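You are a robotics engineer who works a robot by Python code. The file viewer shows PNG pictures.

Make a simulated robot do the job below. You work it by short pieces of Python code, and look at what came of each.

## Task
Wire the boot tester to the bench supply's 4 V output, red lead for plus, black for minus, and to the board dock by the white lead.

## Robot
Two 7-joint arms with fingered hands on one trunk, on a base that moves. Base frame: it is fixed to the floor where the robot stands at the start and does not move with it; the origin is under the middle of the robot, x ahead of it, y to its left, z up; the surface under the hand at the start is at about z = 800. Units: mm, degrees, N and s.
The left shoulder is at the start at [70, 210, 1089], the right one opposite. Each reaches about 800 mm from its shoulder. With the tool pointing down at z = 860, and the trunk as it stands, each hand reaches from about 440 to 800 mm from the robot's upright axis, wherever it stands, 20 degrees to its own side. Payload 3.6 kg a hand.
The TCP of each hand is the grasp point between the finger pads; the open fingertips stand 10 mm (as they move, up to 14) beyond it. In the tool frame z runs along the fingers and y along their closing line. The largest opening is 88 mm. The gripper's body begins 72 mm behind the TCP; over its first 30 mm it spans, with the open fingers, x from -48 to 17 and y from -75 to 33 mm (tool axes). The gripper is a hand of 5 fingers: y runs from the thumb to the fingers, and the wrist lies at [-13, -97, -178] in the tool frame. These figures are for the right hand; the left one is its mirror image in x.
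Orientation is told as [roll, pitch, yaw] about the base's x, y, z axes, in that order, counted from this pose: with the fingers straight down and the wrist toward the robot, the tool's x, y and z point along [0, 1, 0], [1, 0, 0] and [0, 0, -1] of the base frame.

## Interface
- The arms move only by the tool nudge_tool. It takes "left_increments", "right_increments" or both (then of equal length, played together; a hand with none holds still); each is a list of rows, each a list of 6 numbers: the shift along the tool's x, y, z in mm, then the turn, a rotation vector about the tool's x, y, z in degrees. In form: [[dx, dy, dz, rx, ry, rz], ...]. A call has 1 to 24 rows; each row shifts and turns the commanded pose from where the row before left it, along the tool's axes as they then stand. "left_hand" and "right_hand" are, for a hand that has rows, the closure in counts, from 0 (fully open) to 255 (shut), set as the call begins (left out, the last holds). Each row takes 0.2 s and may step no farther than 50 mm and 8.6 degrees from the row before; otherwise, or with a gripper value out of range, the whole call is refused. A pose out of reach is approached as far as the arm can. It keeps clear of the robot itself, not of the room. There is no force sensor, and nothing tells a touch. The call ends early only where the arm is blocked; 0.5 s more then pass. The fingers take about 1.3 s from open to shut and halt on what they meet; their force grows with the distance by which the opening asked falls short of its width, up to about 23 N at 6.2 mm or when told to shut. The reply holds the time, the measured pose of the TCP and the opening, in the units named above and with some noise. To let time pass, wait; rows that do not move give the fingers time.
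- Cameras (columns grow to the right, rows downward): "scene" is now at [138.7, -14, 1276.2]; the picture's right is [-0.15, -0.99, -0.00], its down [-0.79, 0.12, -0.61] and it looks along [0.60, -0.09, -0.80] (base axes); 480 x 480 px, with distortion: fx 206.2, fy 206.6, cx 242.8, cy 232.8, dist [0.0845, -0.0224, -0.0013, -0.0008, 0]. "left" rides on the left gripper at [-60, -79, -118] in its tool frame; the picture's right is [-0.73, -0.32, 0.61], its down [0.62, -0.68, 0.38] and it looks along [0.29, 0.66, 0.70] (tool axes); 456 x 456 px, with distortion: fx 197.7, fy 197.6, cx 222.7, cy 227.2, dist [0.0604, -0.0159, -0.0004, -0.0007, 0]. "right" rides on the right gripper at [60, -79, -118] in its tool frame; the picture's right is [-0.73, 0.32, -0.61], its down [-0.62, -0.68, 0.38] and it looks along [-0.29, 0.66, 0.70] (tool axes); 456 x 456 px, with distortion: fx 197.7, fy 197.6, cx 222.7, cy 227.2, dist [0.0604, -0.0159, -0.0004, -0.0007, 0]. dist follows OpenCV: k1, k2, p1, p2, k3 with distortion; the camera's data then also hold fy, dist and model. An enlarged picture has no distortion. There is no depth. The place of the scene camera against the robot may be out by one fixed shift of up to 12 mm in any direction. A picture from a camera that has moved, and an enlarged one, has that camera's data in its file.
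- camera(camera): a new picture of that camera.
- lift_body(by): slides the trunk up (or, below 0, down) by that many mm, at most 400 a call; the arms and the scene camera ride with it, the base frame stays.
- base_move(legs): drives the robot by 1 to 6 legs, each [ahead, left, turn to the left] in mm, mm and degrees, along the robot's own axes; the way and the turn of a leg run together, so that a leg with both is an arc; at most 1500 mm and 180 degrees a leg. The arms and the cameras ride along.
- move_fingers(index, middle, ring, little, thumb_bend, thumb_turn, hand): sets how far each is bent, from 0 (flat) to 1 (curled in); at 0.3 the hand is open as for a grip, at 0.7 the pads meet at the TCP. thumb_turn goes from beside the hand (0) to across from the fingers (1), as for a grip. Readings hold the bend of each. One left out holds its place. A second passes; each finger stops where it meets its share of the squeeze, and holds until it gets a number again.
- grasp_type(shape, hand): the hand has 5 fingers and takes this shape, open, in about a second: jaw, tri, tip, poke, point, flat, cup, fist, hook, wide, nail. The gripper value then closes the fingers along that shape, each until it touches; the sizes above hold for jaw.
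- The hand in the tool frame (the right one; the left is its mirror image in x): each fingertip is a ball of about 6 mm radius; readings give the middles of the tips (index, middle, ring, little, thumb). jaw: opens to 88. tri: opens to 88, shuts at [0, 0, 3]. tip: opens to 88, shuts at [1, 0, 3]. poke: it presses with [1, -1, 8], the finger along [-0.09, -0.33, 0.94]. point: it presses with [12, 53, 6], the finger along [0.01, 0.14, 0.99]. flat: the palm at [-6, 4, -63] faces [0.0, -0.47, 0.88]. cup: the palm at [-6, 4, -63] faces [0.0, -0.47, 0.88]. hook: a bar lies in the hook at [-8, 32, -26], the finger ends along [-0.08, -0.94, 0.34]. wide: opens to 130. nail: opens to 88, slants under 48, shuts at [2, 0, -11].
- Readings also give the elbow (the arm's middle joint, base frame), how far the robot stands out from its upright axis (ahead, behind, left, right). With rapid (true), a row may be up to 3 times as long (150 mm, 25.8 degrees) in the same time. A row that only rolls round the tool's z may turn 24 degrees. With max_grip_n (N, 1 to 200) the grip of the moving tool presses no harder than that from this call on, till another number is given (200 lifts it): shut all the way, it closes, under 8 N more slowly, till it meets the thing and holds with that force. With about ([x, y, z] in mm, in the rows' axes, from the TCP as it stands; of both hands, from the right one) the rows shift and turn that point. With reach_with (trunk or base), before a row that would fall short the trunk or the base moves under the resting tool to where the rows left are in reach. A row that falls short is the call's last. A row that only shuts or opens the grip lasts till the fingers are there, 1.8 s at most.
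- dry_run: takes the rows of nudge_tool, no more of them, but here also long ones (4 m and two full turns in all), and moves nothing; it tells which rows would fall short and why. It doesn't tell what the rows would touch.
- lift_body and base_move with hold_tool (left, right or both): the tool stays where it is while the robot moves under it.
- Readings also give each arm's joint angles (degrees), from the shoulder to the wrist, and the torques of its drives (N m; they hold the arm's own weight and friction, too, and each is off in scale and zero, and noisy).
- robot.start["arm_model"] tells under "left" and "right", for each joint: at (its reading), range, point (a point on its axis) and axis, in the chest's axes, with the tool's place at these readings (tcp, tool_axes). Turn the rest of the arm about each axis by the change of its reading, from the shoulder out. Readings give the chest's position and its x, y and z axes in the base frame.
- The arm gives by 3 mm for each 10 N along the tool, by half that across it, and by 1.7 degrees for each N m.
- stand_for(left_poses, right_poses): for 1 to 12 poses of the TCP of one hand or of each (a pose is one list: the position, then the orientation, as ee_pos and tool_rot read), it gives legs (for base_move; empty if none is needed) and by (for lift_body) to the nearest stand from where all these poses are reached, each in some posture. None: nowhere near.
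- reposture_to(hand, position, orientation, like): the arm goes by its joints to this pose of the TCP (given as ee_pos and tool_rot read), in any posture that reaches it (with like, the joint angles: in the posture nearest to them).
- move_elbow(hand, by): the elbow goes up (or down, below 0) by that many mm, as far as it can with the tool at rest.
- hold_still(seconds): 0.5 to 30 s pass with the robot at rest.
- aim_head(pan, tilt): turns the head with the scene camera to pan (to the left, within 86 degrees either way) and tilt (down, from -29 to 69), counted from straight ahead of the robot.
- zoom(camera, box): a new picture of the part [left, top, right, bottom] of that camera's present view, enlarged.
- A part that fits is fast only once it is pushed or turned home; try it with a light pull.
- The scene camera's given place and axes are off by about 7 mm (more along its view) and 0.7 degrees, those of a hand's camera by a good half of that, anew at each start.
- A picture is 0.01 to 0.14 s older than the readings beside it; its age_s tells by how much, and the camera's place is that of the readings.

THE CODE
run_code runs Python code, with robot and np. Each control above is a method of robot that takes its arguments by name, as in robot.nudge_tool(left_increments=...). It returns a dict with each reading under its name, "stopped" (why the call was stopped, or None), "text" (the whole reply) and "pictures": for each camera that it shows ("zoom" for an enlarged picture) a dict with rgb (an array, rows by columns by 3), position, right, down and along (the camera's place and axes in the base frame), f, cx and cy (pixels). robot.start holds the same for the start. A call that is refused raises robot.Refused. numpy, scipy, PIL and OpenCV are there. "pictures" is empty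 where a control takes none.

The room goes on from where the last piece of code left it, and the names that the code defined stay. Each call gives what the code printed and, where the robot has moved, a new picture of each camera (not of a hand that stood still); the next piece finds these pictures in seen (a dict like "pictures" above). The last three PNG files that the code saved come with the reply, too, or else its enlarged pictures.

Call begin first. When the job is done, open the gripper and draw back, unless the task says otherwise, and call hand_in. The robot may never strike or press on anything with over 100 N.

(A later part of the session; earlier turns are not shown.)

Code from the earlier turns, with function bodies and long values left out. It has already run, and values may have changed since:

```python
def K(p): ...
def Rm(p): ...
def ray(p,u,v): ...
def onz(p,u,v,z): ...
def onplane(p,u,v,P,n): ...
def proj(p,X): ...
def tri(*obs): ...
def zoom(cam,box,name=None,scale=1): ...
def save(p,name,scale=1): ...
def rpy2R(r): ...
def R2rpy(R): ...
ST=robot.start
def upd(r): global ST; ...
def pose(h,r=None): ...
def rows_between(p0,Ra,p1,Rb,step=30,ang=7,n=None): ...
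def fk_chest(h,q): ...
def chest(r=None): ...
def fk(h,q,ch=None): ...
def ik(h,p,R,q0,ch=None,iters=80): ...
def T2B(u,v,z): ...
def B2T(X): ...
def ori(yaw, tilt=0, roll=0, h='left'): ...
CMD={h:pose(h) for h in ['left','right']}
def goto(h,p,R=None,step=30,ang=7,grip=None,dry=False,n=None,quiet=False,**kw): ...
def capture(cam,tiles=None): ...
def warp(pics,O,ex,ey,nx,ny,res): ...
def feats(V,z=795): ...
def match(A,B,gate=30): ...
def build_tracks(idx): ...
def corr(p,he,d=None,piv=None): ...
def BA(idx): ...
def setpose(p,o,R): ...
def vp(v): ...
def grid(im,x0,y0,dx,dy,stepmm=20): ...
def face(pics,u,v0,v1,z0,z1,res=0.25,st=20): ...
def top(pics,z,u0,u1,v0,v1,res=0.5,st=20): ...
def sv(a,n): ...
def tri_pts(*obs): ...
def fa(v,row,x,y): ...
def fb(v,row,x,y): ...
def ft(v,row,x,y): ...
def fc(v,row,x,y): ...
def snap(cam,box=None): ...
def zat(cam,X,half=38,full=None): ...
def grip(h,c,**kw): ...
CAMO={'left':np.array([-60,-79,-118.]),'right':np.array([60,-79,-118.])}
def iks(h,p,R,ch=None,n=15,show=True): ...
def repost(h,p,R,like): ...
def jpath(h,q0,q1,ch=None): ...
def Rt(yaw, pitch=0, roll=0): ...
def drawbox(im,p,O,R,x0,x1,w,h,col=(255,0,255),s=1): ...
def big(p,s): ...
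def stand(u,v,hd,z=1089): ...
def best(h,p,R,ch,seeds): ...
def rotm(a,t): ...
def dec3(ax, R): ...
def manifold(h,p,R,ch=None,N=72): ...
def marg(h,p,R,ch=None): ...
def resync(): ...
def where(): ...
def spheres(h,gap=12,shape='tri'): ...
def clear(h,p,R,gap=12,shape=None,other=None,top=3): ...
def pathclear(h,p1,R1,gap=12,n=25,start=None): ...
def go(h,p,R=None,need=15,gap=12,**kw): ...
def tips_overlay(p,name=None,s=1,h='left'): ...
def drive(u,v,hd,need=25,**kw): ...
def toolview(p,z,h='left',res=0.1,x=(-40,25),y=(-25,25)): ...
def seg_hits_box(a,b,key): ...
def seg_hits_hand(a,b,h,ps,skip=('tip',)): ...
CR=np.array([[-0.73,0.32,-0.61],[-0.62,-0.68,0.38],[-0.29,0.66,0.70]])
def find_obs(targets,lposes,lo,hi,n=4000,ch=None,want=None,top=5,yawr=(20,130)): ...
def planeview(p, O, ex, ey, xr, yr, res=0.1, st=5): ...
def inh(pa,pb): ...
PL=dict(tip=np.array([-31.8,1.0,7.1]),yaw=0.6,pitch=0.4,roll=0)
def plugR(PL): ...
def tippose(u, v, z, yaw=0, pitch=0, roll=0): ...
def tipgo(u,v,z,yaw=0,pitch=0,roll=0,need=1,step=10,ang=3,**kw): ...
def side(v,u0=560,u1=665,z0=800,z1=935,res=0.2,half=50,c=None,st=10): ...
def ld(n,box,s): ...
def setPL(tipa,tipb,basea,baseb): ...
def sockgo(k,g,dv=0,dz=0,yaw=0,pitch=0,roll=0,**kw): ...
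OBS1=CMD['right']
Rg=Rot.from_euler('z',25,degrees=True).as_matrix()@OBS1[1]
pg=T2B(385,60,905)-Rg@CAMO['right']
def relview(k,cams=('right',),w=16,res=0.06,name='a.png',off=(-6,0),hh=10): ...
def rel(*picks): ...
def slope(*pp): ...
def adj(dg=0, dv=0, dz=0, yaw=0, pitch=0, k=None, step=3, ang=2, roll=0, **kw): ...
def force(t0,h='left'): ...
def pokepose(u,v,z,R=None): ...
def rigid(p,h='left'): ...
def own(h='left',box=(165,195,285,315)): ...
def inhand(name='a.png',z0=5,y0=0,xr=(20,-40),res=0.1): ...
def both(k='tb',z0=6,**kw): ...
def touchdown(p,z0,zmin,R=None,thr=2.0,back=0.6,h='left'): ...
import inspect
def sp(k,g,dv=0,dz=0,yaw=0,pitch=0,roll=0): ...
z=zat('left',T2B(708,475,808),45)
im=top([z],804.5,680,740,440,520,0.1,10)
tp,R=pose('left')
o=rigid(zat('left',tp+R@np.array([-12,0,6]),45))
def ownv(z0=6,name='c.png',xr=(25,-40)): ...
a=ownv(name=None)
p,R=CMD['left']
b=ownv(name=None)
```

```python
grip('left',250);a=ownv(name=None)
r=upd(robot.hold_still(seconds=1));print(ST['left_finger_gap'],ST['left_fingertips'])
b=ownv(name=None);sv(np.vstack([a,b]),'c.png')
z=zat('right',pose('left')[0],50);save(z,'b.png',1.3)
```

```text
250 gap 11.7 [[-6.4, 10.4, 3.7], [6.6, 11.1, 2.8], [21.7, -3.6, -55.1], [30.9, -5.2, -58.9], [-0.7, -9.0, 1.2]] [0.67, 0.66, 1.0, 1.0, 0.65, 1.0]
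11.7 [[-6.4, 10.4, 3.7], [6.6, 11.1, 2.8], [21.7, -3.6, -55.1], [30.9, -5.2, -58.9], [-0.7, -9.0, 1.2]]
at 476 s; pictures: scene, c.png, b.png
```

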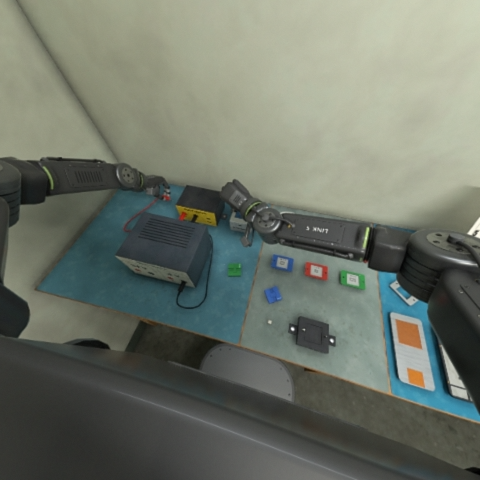

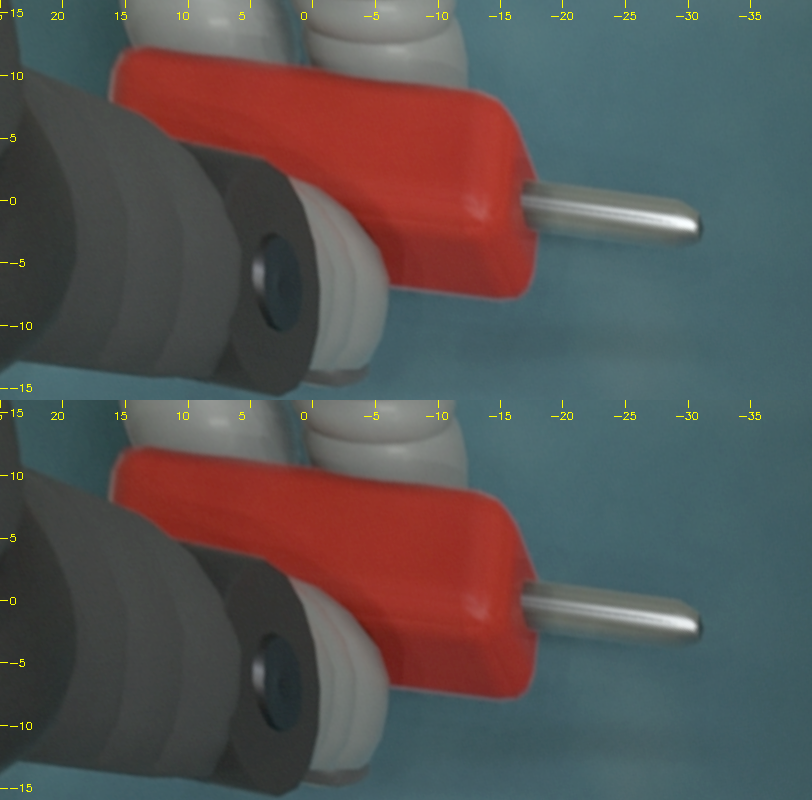

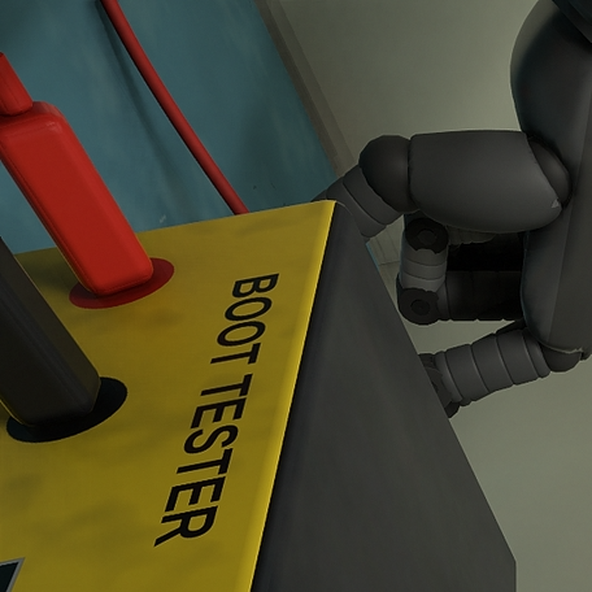

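```python
p,R=CMD['left'];q=p.copy();q[2]=811.8
goto('left',q,step=4)
grip('left',190)
a=ownv(name=None)
grip('left',222);grip('left',243)
b=ownv(name=None);sv(np.vstack([a,b]),'c.png')
```

```text
left at [710.2 478.6 811.5] err [ 0.9 -0.4 -0.3] ang [-0.1 -0.1 -0.3] fk-cmd [-0.6  0.9 -0.1] gap 11.3 q [71.3, 54.4, -114.4, 57.2, 123.6, -14.6, -19.0] elb [ 382.   482.3 1167.6]
190 gap 21.9 [[-6.4, 16.3, 3.1], [7.3, 17.3, 2.8], [21.4, -6.7, -47.7], [30.6, -6.1, -55.6], [-0.2, -17.8, 2.0]] [0.6, 0.6, 0.96, 0.98, 0.6, 1.0]
222 gap 11.6 [[-7.0, 10.1, 3.0], [8.1, 9.5, 3.4], [21.2, -6.3, -50.2], [30.8, -6.6, -54.9], [-0.5, -11.7, 2.4]] [0.67, 0.67, 0.98, 0.99, 0.65, 1.0]
243 gap 7.1 [[-7.8, 8.2, 2.9], [6.9, 9.6, 3.6], [20.9, -4.1, -53.6], [30.9, -4.8, -58.9], [0.2, -10.1, 1.9]] [0.68, 0.66, 1.0, 1.0, 0.65, 1.0]
at 481 s; pictures: scene, left, c.png
```

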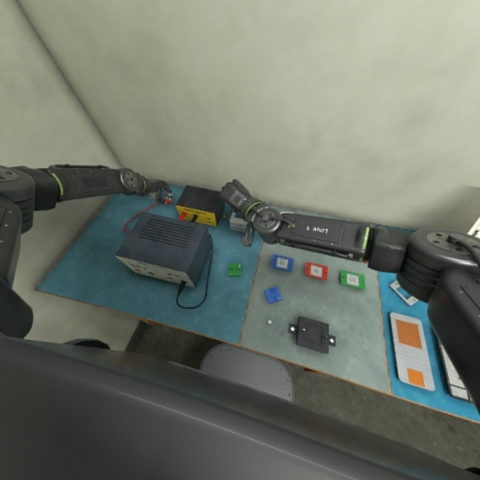

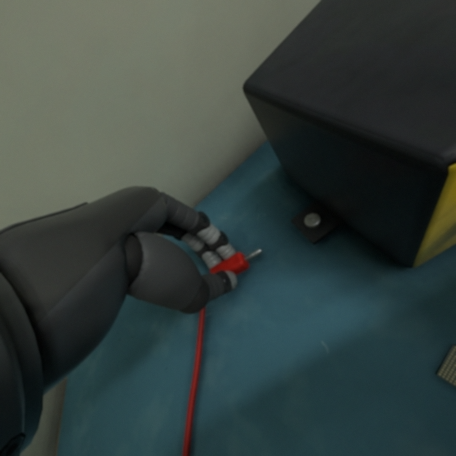

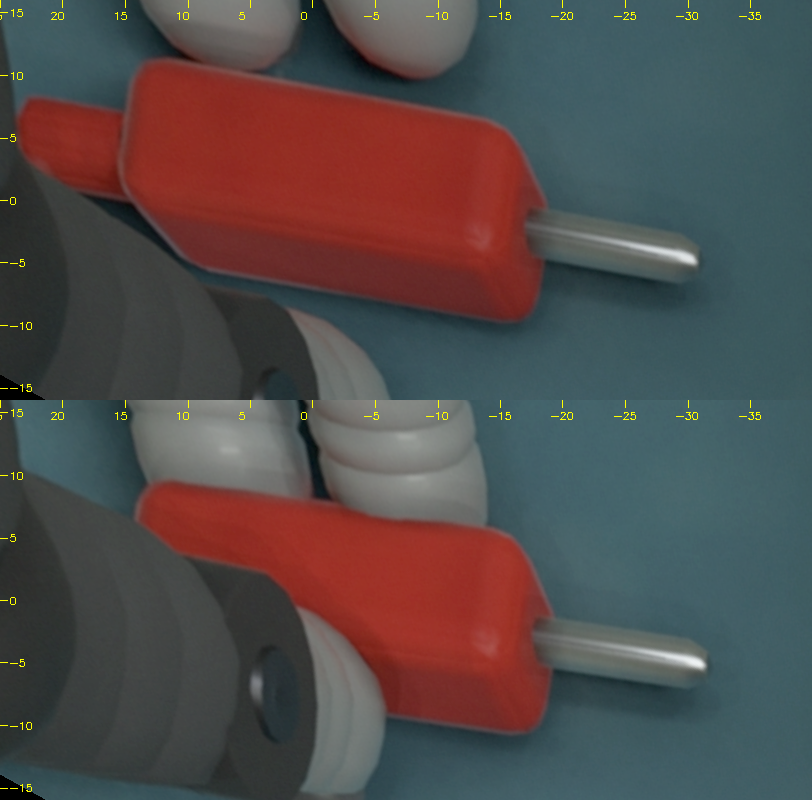

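```python
grip('left',190)
p,R=CMD['left'];q=p+R@np.array([0.3,-0.5,0]);q[2]=811.4
goto('left',q,ori(-12,2),step=3,ang=3)
a=ownv(name=None)
grip('left',222);grip('left',243)
b=ownv(name=None);sv(np.vstack([a,b]),'c.png')
```

```text
190 gap 22.4 [[-7.0, 16.8, 4.4], [6.9, 17.3, 2.5], [21.4, -6.4, -46.9], [30.9, -5.6, -52.0], [-0.6, -18.0, 1.4]] [0.59, 0.6, 0.96, 0.97, 0.59, 1.0]
left at [708.3 479.6 809.6] err [-0.6  0.2 -1.8] ang [ 0.1  0.3 -0.1] fk-cmd [-1.3  1.7 -0.6] gap 23.0 q [66.0, 54.3, -104.0, 53.7, 126.0, -21.1, -35.1] elb [ 376.3  482.3 1155.4]
222 gap 12.9 [[-6.4, 9.8, 3.4], [8.1, 10.3, 2.3], [20.5, -6.0, -50.1], [29.8, -7.8, -55.3], [-0.3, -9.3, 0.8]] [0.68, 0.67, 0.98, 0.99, 0.64, 1.0]
243 gap 9.2 [[-2.9, 9.9, 2.9], [6.2, 9.1, 1.4], [20.8, -4.9, -54.2], [31.4, -4.8, -58.2], [-0.3, -9.3, 0.8]] [0.68, 0.69, 1.0, 1.0, 0.65, 1.0]
at 486 s; pictures: scene, left, c.png
```

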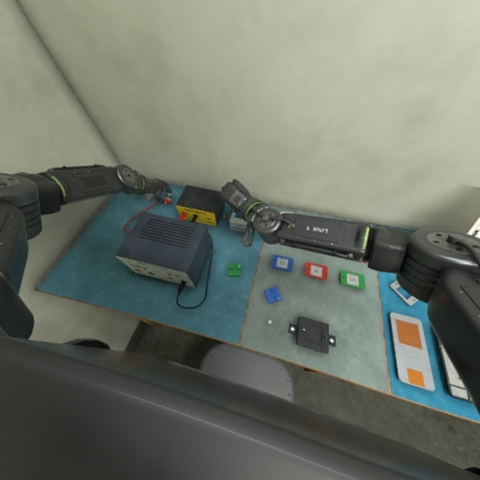

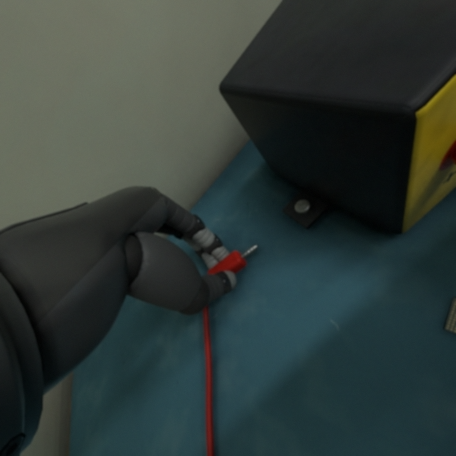

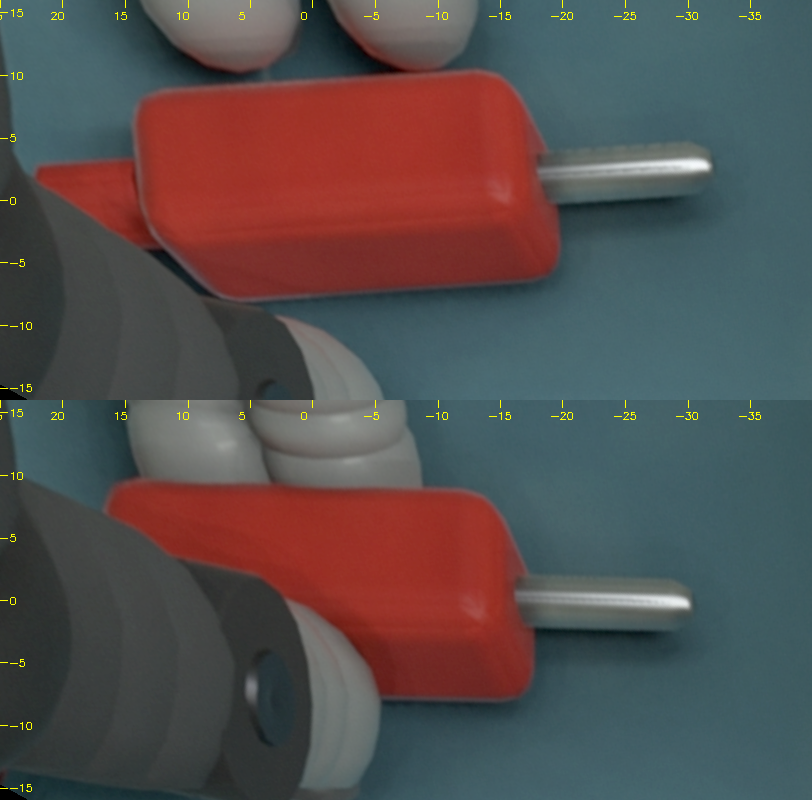

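```python
grip('left',190)
p,R=CMD['left'];q=p+[0,0,1.3]
goto('left',q,step=3,ang=3)
a=ownv(name=None)
grip('left',222);grip('left',243)
b=ownv(name=None);sv(np.vstack([a,b]),'c.png')
```

```text
190 gap 23.2 [[-7.6, 16.8, 4.2], [6.5, 17.2, 3.7], [20.8, -7.6, -49.4], [30.0, -6.8, -52.6], [-0.3, -18.3, 2.1]] [0.59, 0.6, 0.97, 0.97, 0.58, 1.0]
left at [709.9 480.6 812.2] err [ 1.   1.3 -0.5] ang [ 0.1  0.4 -0. ] fk-cmd [-1.   1.6 -0. ] gap 23.6 q [66.4, 54.5, -104.3, 54.1, 125.7, -21.1, -34.5] elb [ 375.6  481.9 1154.8]
222 gap 12.2 [[-7.3, 9.6, 2.9], [6.8, 10.3, 2.8], [20.6, -6.3, -48.0], [29.7, -7.3, -52.7], [-1.3, -10.4, 2.2]] [0.67, 0.66, 0.96, 0.97, 0.64, 1.0]
243 gap 7.4 [[-6.5, 9.5, 3.3], [6.2, 7.7, 3.3], [21.3, -4.9, -53.9], [31.4, -5.9, -57.7], [-0.1, -9.7, 1.9]] [0.67, 0.67, 1.0, 1.0, 0.66, 1.0]
at 490 s; pictures: scene, c.png
```

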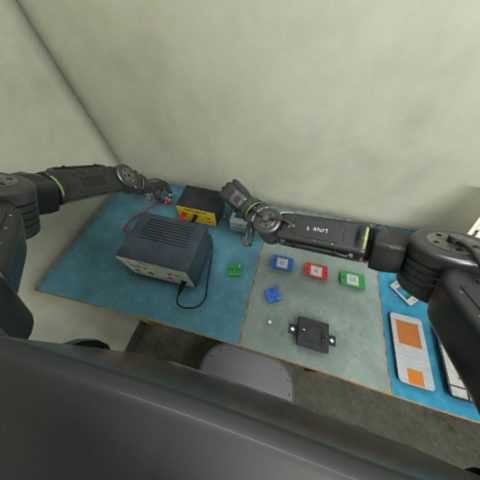

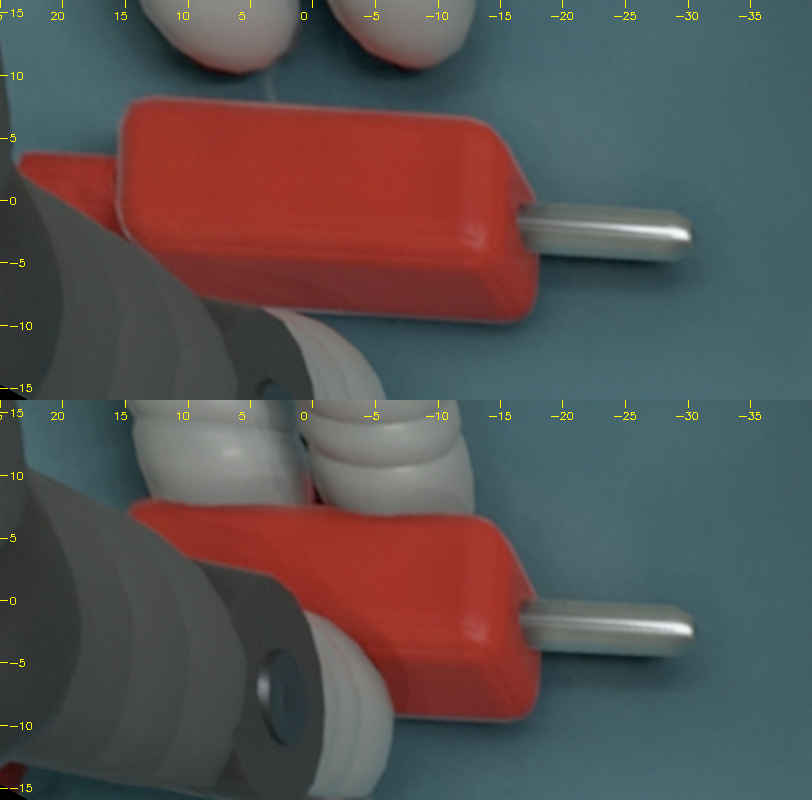

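```python
PL.update(tip=np.array([-30.5,-1.5,5.5]),yaw=-1,pitch=-2,roll=0)
p,R=CMD['left'];goto('left',p+[0,0,30],step=8,quiet=True)
go('left',T2B(690,480,930),ori(0),need=10,step=15,ang=5,quiet=True)
go('left',T2B(650,450,1020),ori(45),need=20,step=15,ang=5)
ownv()
z=zat('scene',T2B(600,430,900),90);save(z,'b.png',1.6)
```

```text
left at [ 649.9  449.1 1019.5] err [-0.1 -0.9 -0.5] ang [-0.1  0.4 -0.1] fk-cmd [-0.5 -0.9 -0.1] gap 7.9 q [104.3, 69.9, -116.1, 106.4, 52.9, -73.8, 90.7] elb [ 324.   531.7 1267.6]
at 496 s; pictures: scene, left, c.png, b.png
```

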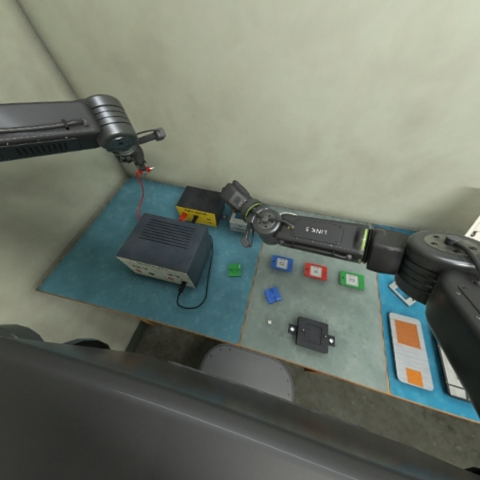

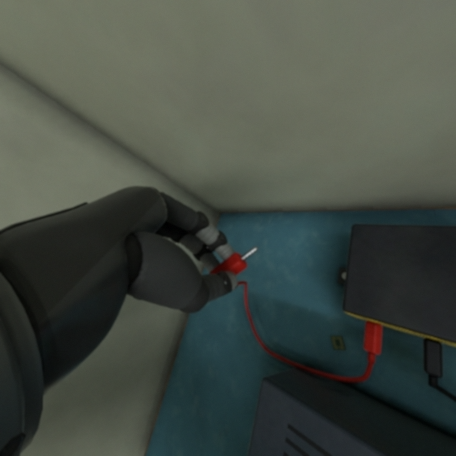

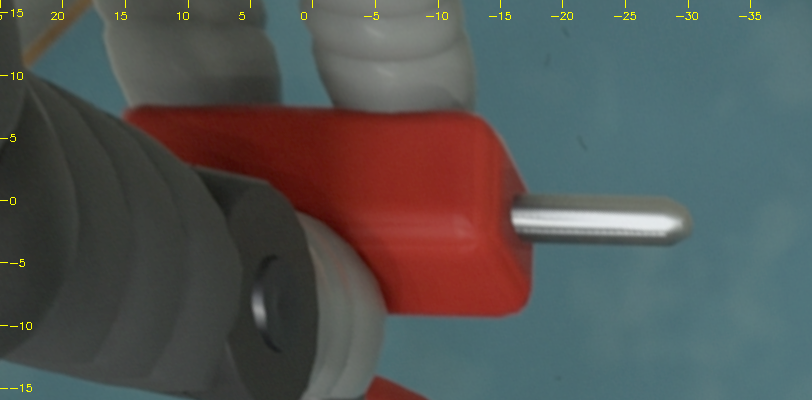

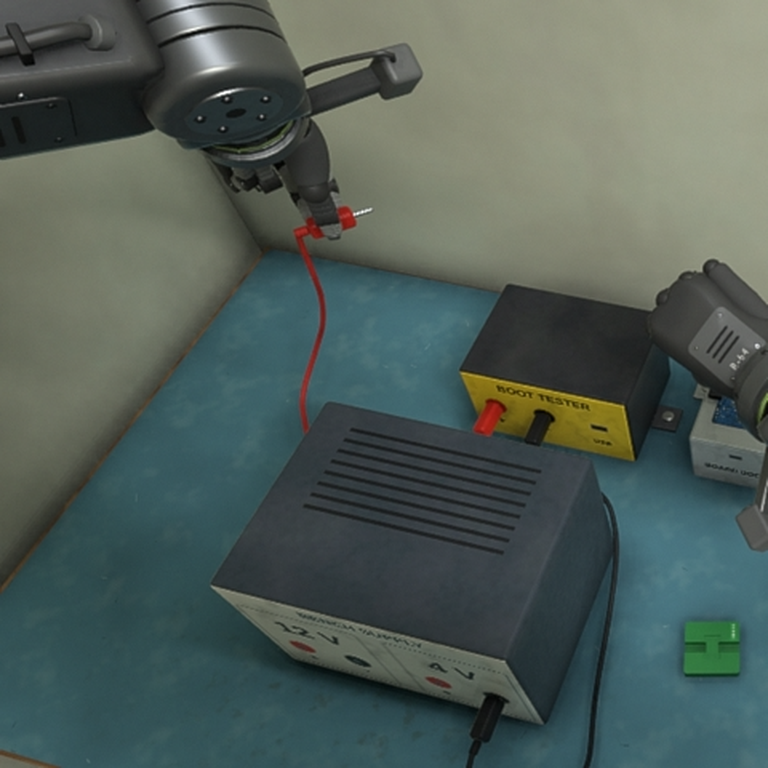

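```python
r=upd(robot.lift_body(by=float(1342-ST['chest position'][2])));resync();print(ST['chest position'],B2T(pose('left')[0]),B2T(pose('right')[0]))
drive(65,-60,0);resync();print(where(),ST['chest position'],B2T(pose('left')[0]),B2T(pose('right')[0]),ST['left_finger_gap'])
z=zat('scene',T2B(560,370,950),100);save(z,'b.png',1.6)
```

```text
[132.5, -12.2, 1343.1] [ 650.4  449.9 1113.2] [ 678.8  210.9 1052.5]
base at [ 65.8 -60.   -0.3] L [ 592.1  351.8 1114.1] R [ 621.5  114.1 1051.4]
(np.float64(65.77976397735496), np.float64(-60.00893809328304), -0.3000000000000007) [39.8, -78.3, 1343.2] [ 592.1  351.8 1114.1] [ 621.5  114.1 1051.4] 8.0
at 500 s; pictures: scene, right, left, b.png
```

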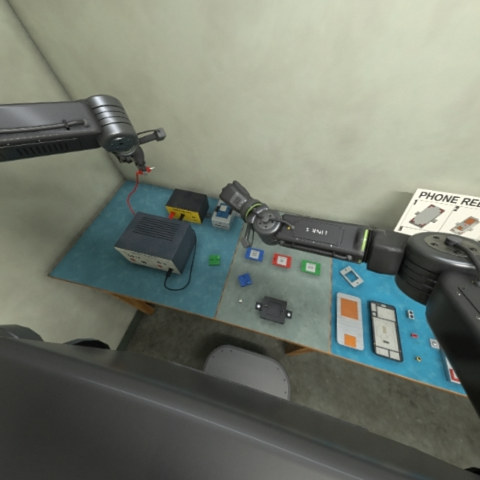

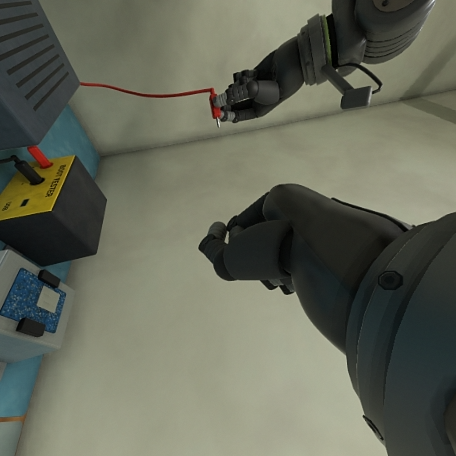

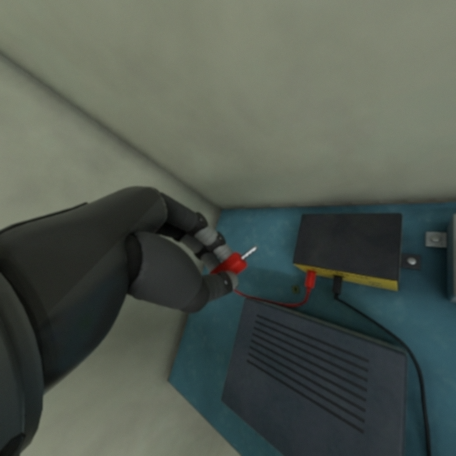

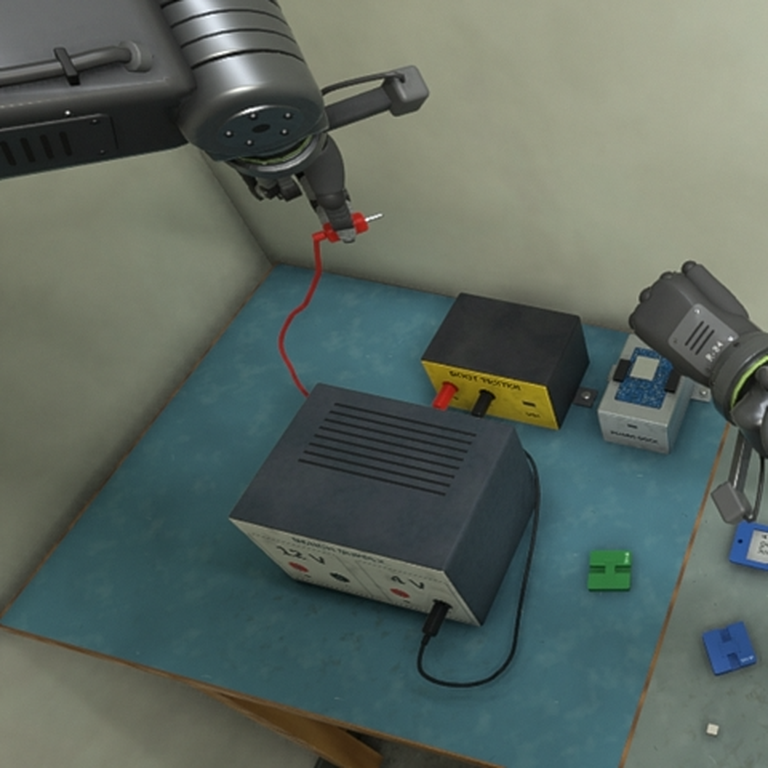

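```python
def piv():
    p,R=CMD['left'];return B2T(p+R@(PL['tip']-51*plugR(PL)[:,0]))
for pose_ in [tippose(630,335,1175,-20,0,-25),tippose(630,345,1175,-10,0,-35),tippose(630,345,1175,-10,0,-15),tippose(630,345,1175,-10,-15,-25),tippose(630,345,1175,-10,15,-25),tippose(560,345,1150,0,0,-35),tippose(500,345,1100,0,0,-35),tippose(440,345,1020,10,0,-45)]:
    print(B2T(pose_[0]),marg('left',*pose_),goto('left',*pose_,dry=True)[:100])
```

```text
[ 602.8  348.8 1180.5] 14 every row is in reach
left fingertips at the last pose, as now bent (base frame): [[702.0, 70.0, 117
[ 600.9  354.8 1179.8] 14 every row is in reach
left fingertips at the last pose, as now bent (base frame): [[701.0, 77.0, 117
[ 600.6  352.9 1181.1] 11 every row is in reach
left fingertips at the last pose, as now bent (base frame): [[702.0, 77.0, 117
[ 600.4  353.9 1172.5] 21 every row is in reach
left fingertips at the last pose, as now bent (base frame): [[702.0, 76.0, 116
[ 603.2  353.4 1188.2] 8 left hand would fall short: row 6, 7 (row 6: joint 3, 6 at its end (1 is at the shoulder); short by 
[ 529.7  349.6 1154.8] 17 every row is in reach
left fingertips at the last pose, as now bent (base frame): [[634.0, 103.0, 11
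[ 469.7  349.6 1104.8] 23 left hand would fall short: row 9 (row 9: joint 3, 6 at its end (1 is at the shoulder); short by 3.0
[ 409.2  345.  1024. ] 30 every row is in reach
left fingertips at the last pose, as now bent (base frame): [[521.0, 148.0, 10
at 500 s; pictures: scene
```

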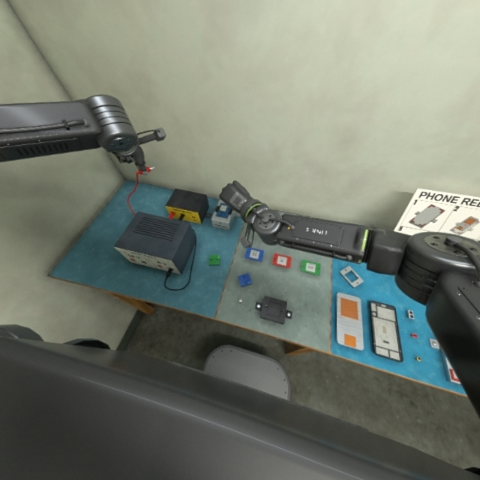

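```python
tipgo(630,345,1140,-15,-10,-25,need=20,step=10,ang=4);t0=np.array(ST['left_joint torques'])
tipgo(630,340,1178,-10,-10,-25,need=20,step=6,ang=3);print(force(t0),piv())
ownv()
z=zat('scene',T2B(590,370,1000),110);save(z,'b.png',1.6)
```

```text
left at [ 602.6  354.7 1140.8] err [ 1.4 -1.8  0.6] ang [ 0.2 -0.1 -0.2] fk-cmd [-1.9 -0.6  2.2] gap 8.0 q [108.2, 67.6, -114.0, 89.4, 83.6, -76.7, 98.4] elb [ 272.7  421.9 1373.9]
left at [ 602.   347.4 1178.9] err [ 1.7 -1.5  0.7] ang [-0.   0.1 -0.1] fk-cmd [-1.3 -1.6  1.1] gap 8.0 q [116.6, 65.9, -119.1, 90.2, 87.0, -80.5, 103.9] elb [ 272.9  422.5 1398.2]
[0.1 0.  0.4] [ 580.5  348.7 1169.1]
at 505 s; pictures: scene, left, c.png, b.png
```

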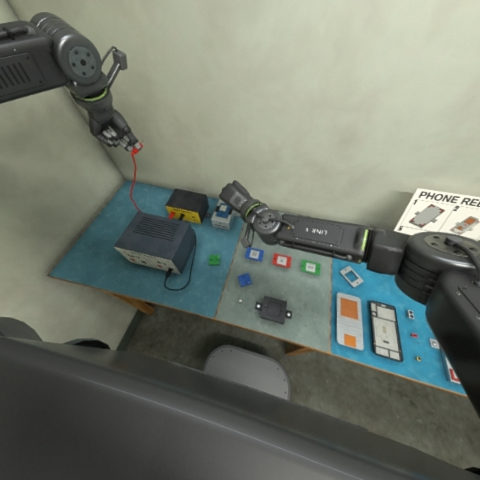

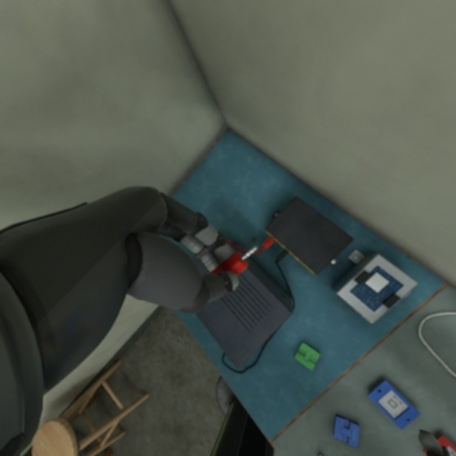

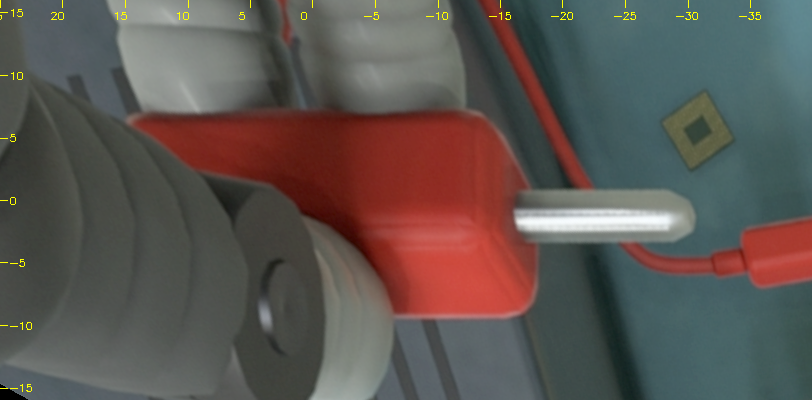

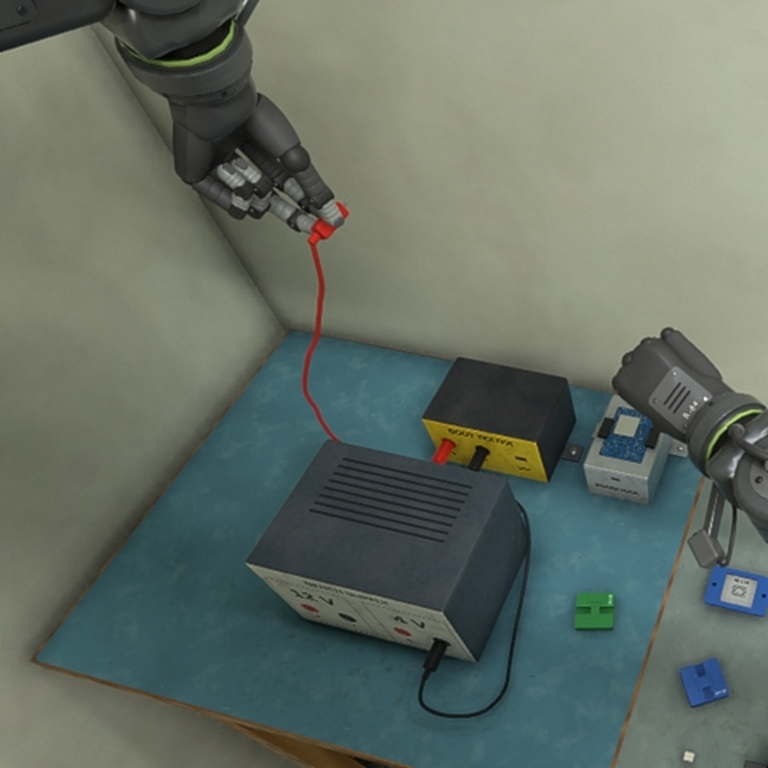

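```python
for z_ in (1188,1196,1203):
    tipgo(630,335,z_,-10,-10,-25,need=20,step=4,ang=3,quiet=True);F=force(t0);print(F,piv(),ST['left_finger_gap'])
    if np.linalg.norm(F)>2.5:break
ownv()
z=zat('scene',T2B(590,370,1000),110);save(z,'b.png',1.6)
z=zat('right',T2B(590,380,1020),200);save(z,'a.png',1.6)
```

```text
[-0.4  0.1  1.1] [ 580.5  343.7 1179.1] 7.7
[-0.2  0.3  1.4] [ 580.5  343.7 1187.1] 7.7
[0.7 0.5 0.5] [ 580.5  343.7 1194.1] 7.7
at 508 s; pictures: scene, left, c.png, b.png, a.png
```

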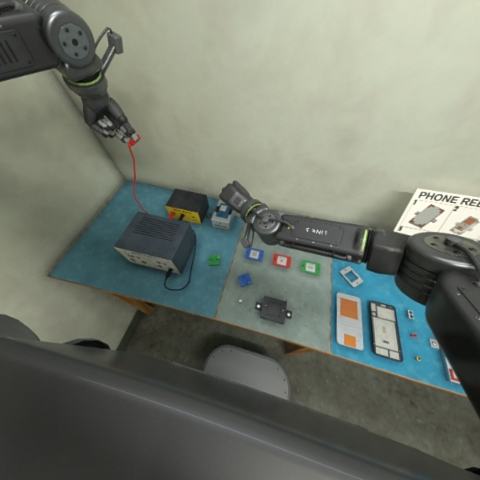

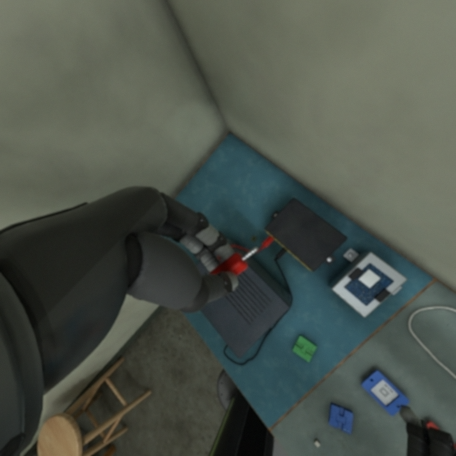

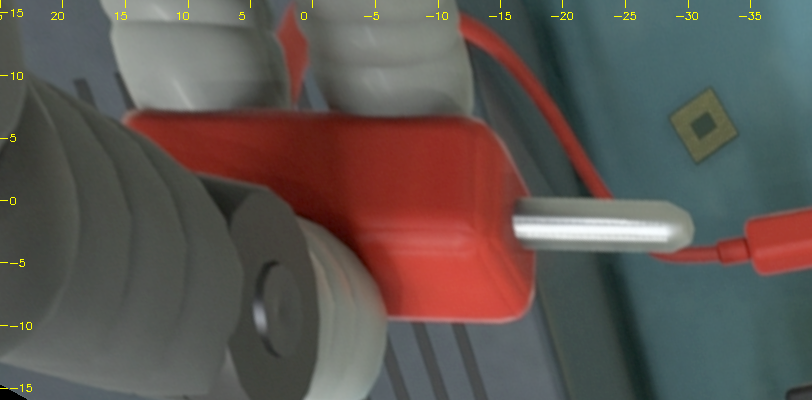

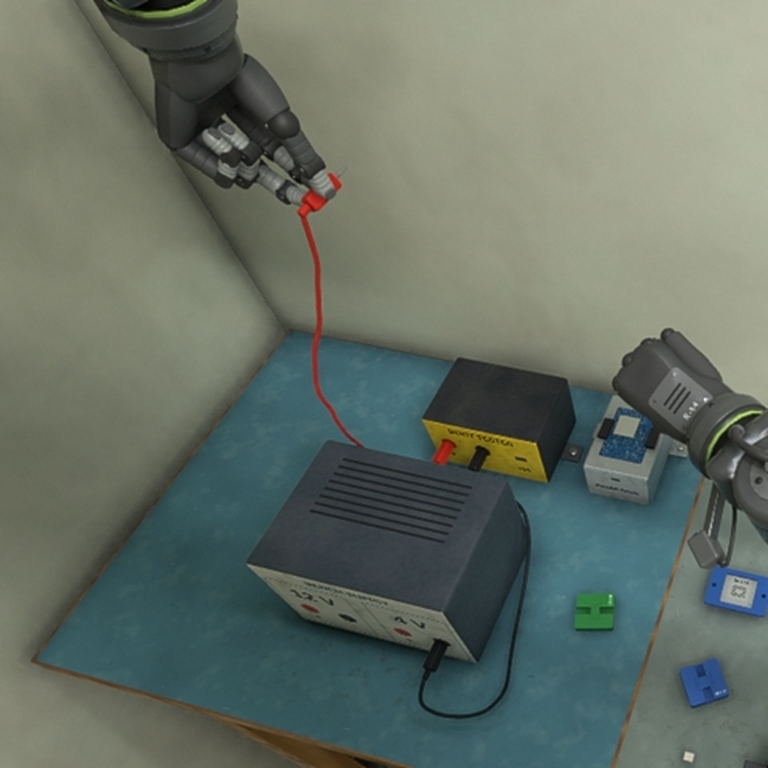

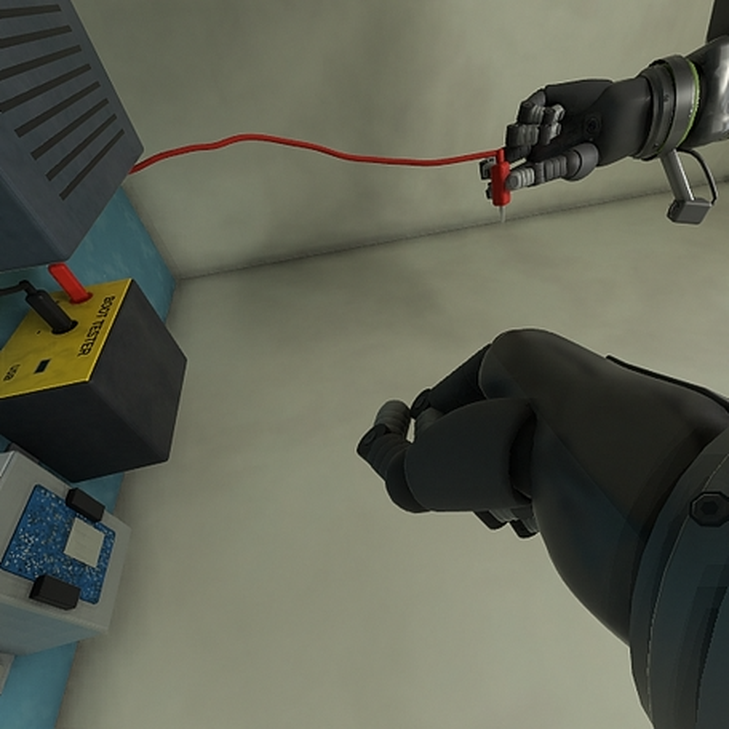

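```python
for v_,z_ in ((322,1205),(310,1207),(300,1208)):
    tipgo(630,v_,z_,-10,-10,-25,need=20,step=4,ang=3,quiet=True);F=force(t0);print(F,piv(),ST['left_finger_gap'])
    if np.linalg.norm(F)>2.5:break
ownv()
z=zat('scene',T2B(590,370,1000),110);save(z,'b.png',1.6)
print('OBS1',B2T(OBS1[0]),B2T(OBS1[0]+OBS1[1]@np.array([60,-79,-118])),'pg',B2T(pg),B2T(pg+Rg@np.array([60,-79,-118])))
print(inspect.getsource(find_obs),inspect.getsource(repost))
```

```text
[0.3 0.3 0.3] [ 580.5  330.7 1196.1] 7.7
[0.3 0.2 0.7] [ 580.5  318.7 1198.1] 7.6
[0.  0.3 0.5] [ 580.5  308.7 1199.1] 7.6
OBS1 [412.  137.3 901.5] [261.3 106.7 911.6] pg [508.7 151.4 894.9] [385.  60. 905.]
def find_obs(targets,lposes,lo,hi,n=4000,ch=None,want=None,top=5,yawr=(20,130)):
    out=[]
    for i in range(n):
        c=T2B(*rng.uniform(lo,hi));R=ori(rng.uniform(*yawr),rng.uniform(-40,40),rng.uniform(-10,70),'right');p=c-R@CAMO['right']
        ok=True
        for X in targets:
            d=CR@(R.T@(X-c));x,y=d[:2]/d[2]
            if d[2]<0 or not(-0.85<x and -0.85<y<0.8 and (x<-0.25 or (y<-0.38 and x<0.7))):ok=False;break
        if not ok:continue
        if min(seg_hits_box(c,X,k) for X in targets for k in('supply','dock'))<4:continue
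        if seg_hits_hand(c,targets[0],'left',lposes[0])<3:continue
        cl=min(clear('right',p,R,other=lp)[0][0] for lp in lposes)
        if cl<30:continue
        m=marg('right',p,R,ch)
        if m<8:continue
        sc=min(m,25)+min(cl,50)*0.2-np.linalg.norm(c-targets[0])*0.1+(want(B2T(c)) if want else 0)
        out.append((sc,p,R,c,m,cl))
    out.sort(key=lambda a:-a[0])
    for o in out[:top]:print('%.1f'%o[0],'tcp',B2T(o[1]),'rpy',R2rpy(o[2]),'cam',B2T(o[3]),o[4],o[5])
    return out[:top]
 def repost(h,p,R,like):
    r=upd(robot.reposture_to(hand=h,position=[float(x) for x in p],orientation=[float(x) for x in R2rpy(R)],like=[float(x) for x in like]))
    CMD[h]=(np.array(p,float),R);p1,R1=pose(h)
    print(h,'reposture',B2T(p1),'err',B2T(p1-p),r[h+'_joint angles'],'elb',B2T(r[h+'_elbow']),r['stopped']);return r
at 511 s; pictures: scene, left, c.png, b.png
```

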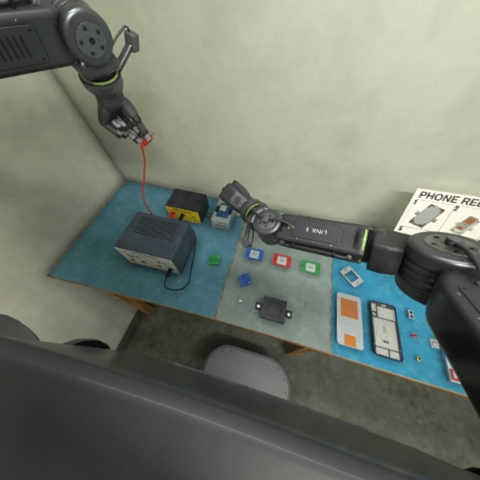

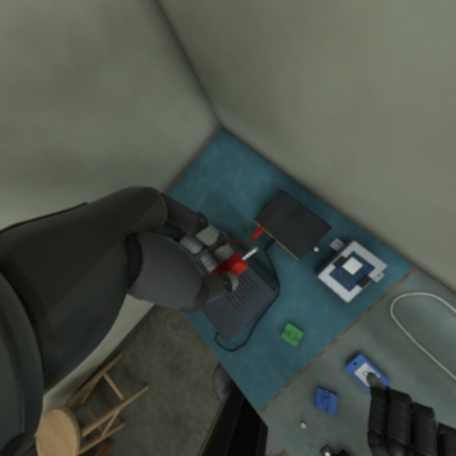

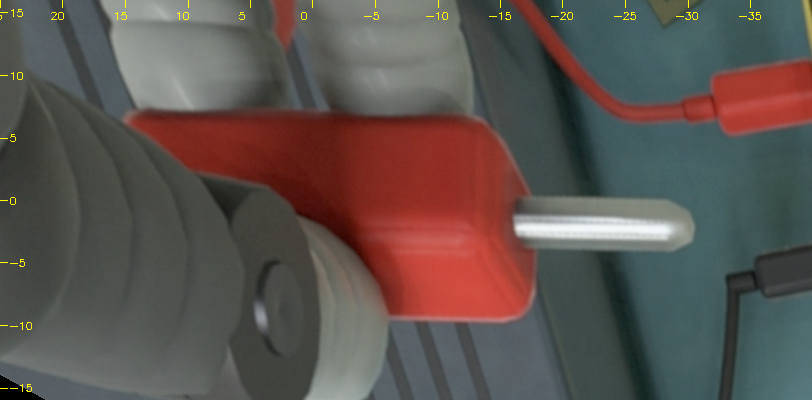

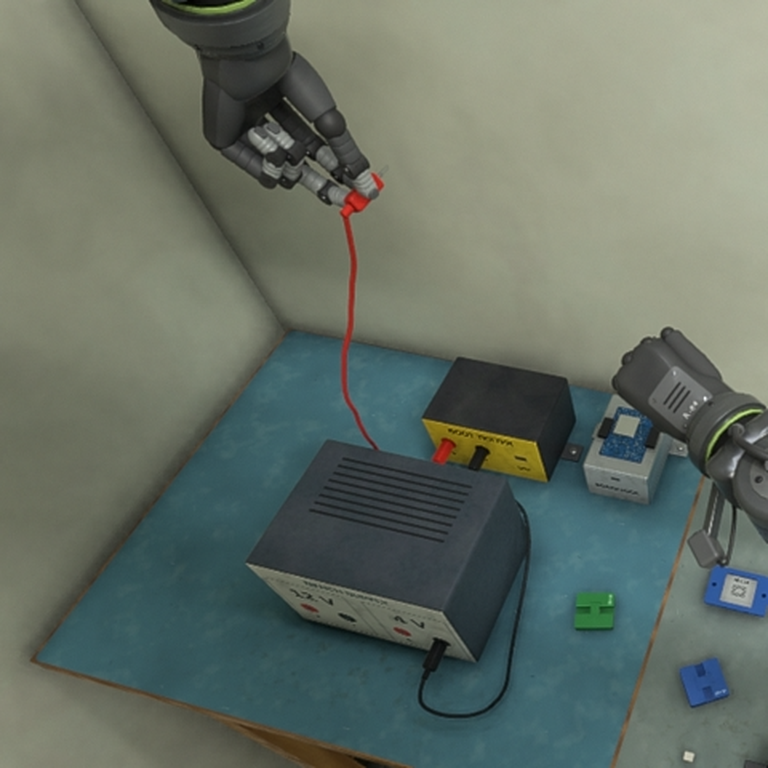

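```python
lp=[sp('sr',4,roll=-55),sp('sr',-14,roll=-55),tippose(400,350,950,20,0,-45)]
O=find_obs([T2B(421.6,319,841),T2B(380,319,841),T2B(421,340,925)],lp,(310,70,905),(350,140,950),n=5000,want=lambda c:-abs(c[0]-330)*0.1-abs(c[2]-925)*0.1)
for o in O[:5]:print(goto('right',o[1],o[2],dry=True)[:120],pathclear('right',o[1],o[2],30))
print(ST['right_joint angles'])
```

```text
[64.9, 10.4, -100.7, 83.9, -37.1, -30.0, 72.6]
at 511 s; pictures: none, as the robot has not moved
```

```python
O=find_obs([T2B(419,319,841),T2B(385,319,841)],lp,(310,70,905),(350,140,950),n=6000,want=lambda c:-abs(c[0]-330)*0.1-abs(c[2]-925)*0.1)
for o in O[:5]:print(goto('right',o[1],o[2],dry=True)[:120],pathclear('right',o[1],o[2],30))
print(R2rpy(OBS1[1]),R2rpy(Rg),R2rpy(CMD['right'][1]))
```

```text
[-25.7 -40.4  30.4] [-25.7 -40.4  55.4] [-45.1 -33.   60.4]
at 511 s; pictures: none, as the robot has not moved
```

```python
Ro=rpy2R([-25.7,-40.4,43]);co=T2B(330,105,925);po=co-Ro@CAMO['right']
print(B2T(po),marg('right',po,Ro),[clear('right',po,Ro,other=l)[0] for l in lp],pathclear('right',po,Ro,30))
for X in [T2B(421.6,319,841),T2B(380,319,841),T2B(421,340,925)]:
    d=CR@(Ro.T@(X-co));print(d[:2]/d[2])
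mid=po+[0,0,90]
go('right',mid,Ro,need=25,gap=30,step=30,ang=6)
go('right',po,Ro,need=20,gap=30,step=20,ang=6)
OS=(po,Ro)
relview('sr',w=60,hh=40,res=0.15,off=(-20,20))
```

```text
[470.5 167.7 915. ] 24 [(60.9, 'supply', 'th'), (60.9, 'supply', 'th'), (60.9, 'supply', 'th')] (60.9, 'supply', 'th', np.float64(1.0))
[-0.8 -0.3]
[-1.  -0.6]
[-0.4 -0.6]
right at [ 469.9  165.  1005.9] err [-0.6 -2.6  0.9] ang [-0.2 -0.2 -0.1] fk-cmd [-3.3 -1.9  0.2] gap 0.1 q [47.7, 3.7, -102.1, 94.1, -39.3, -51.0, 74.1] elb [ 357.4 -262.1 1132.9]
right at [470.1 164.7 915.8] err [-0.4 -3.   0.8] ang [-0.1 -0.2  0. ] fk-cmd [-3.4 -1.7  0.3] gap 0.1 q [39.3, 0.2, -104.2, 75.4, -57.5, -44.3, 90.4] elb [ 322.1 -242.2 1102.3]
at 515 s; pictures: scene, right, a.png
```

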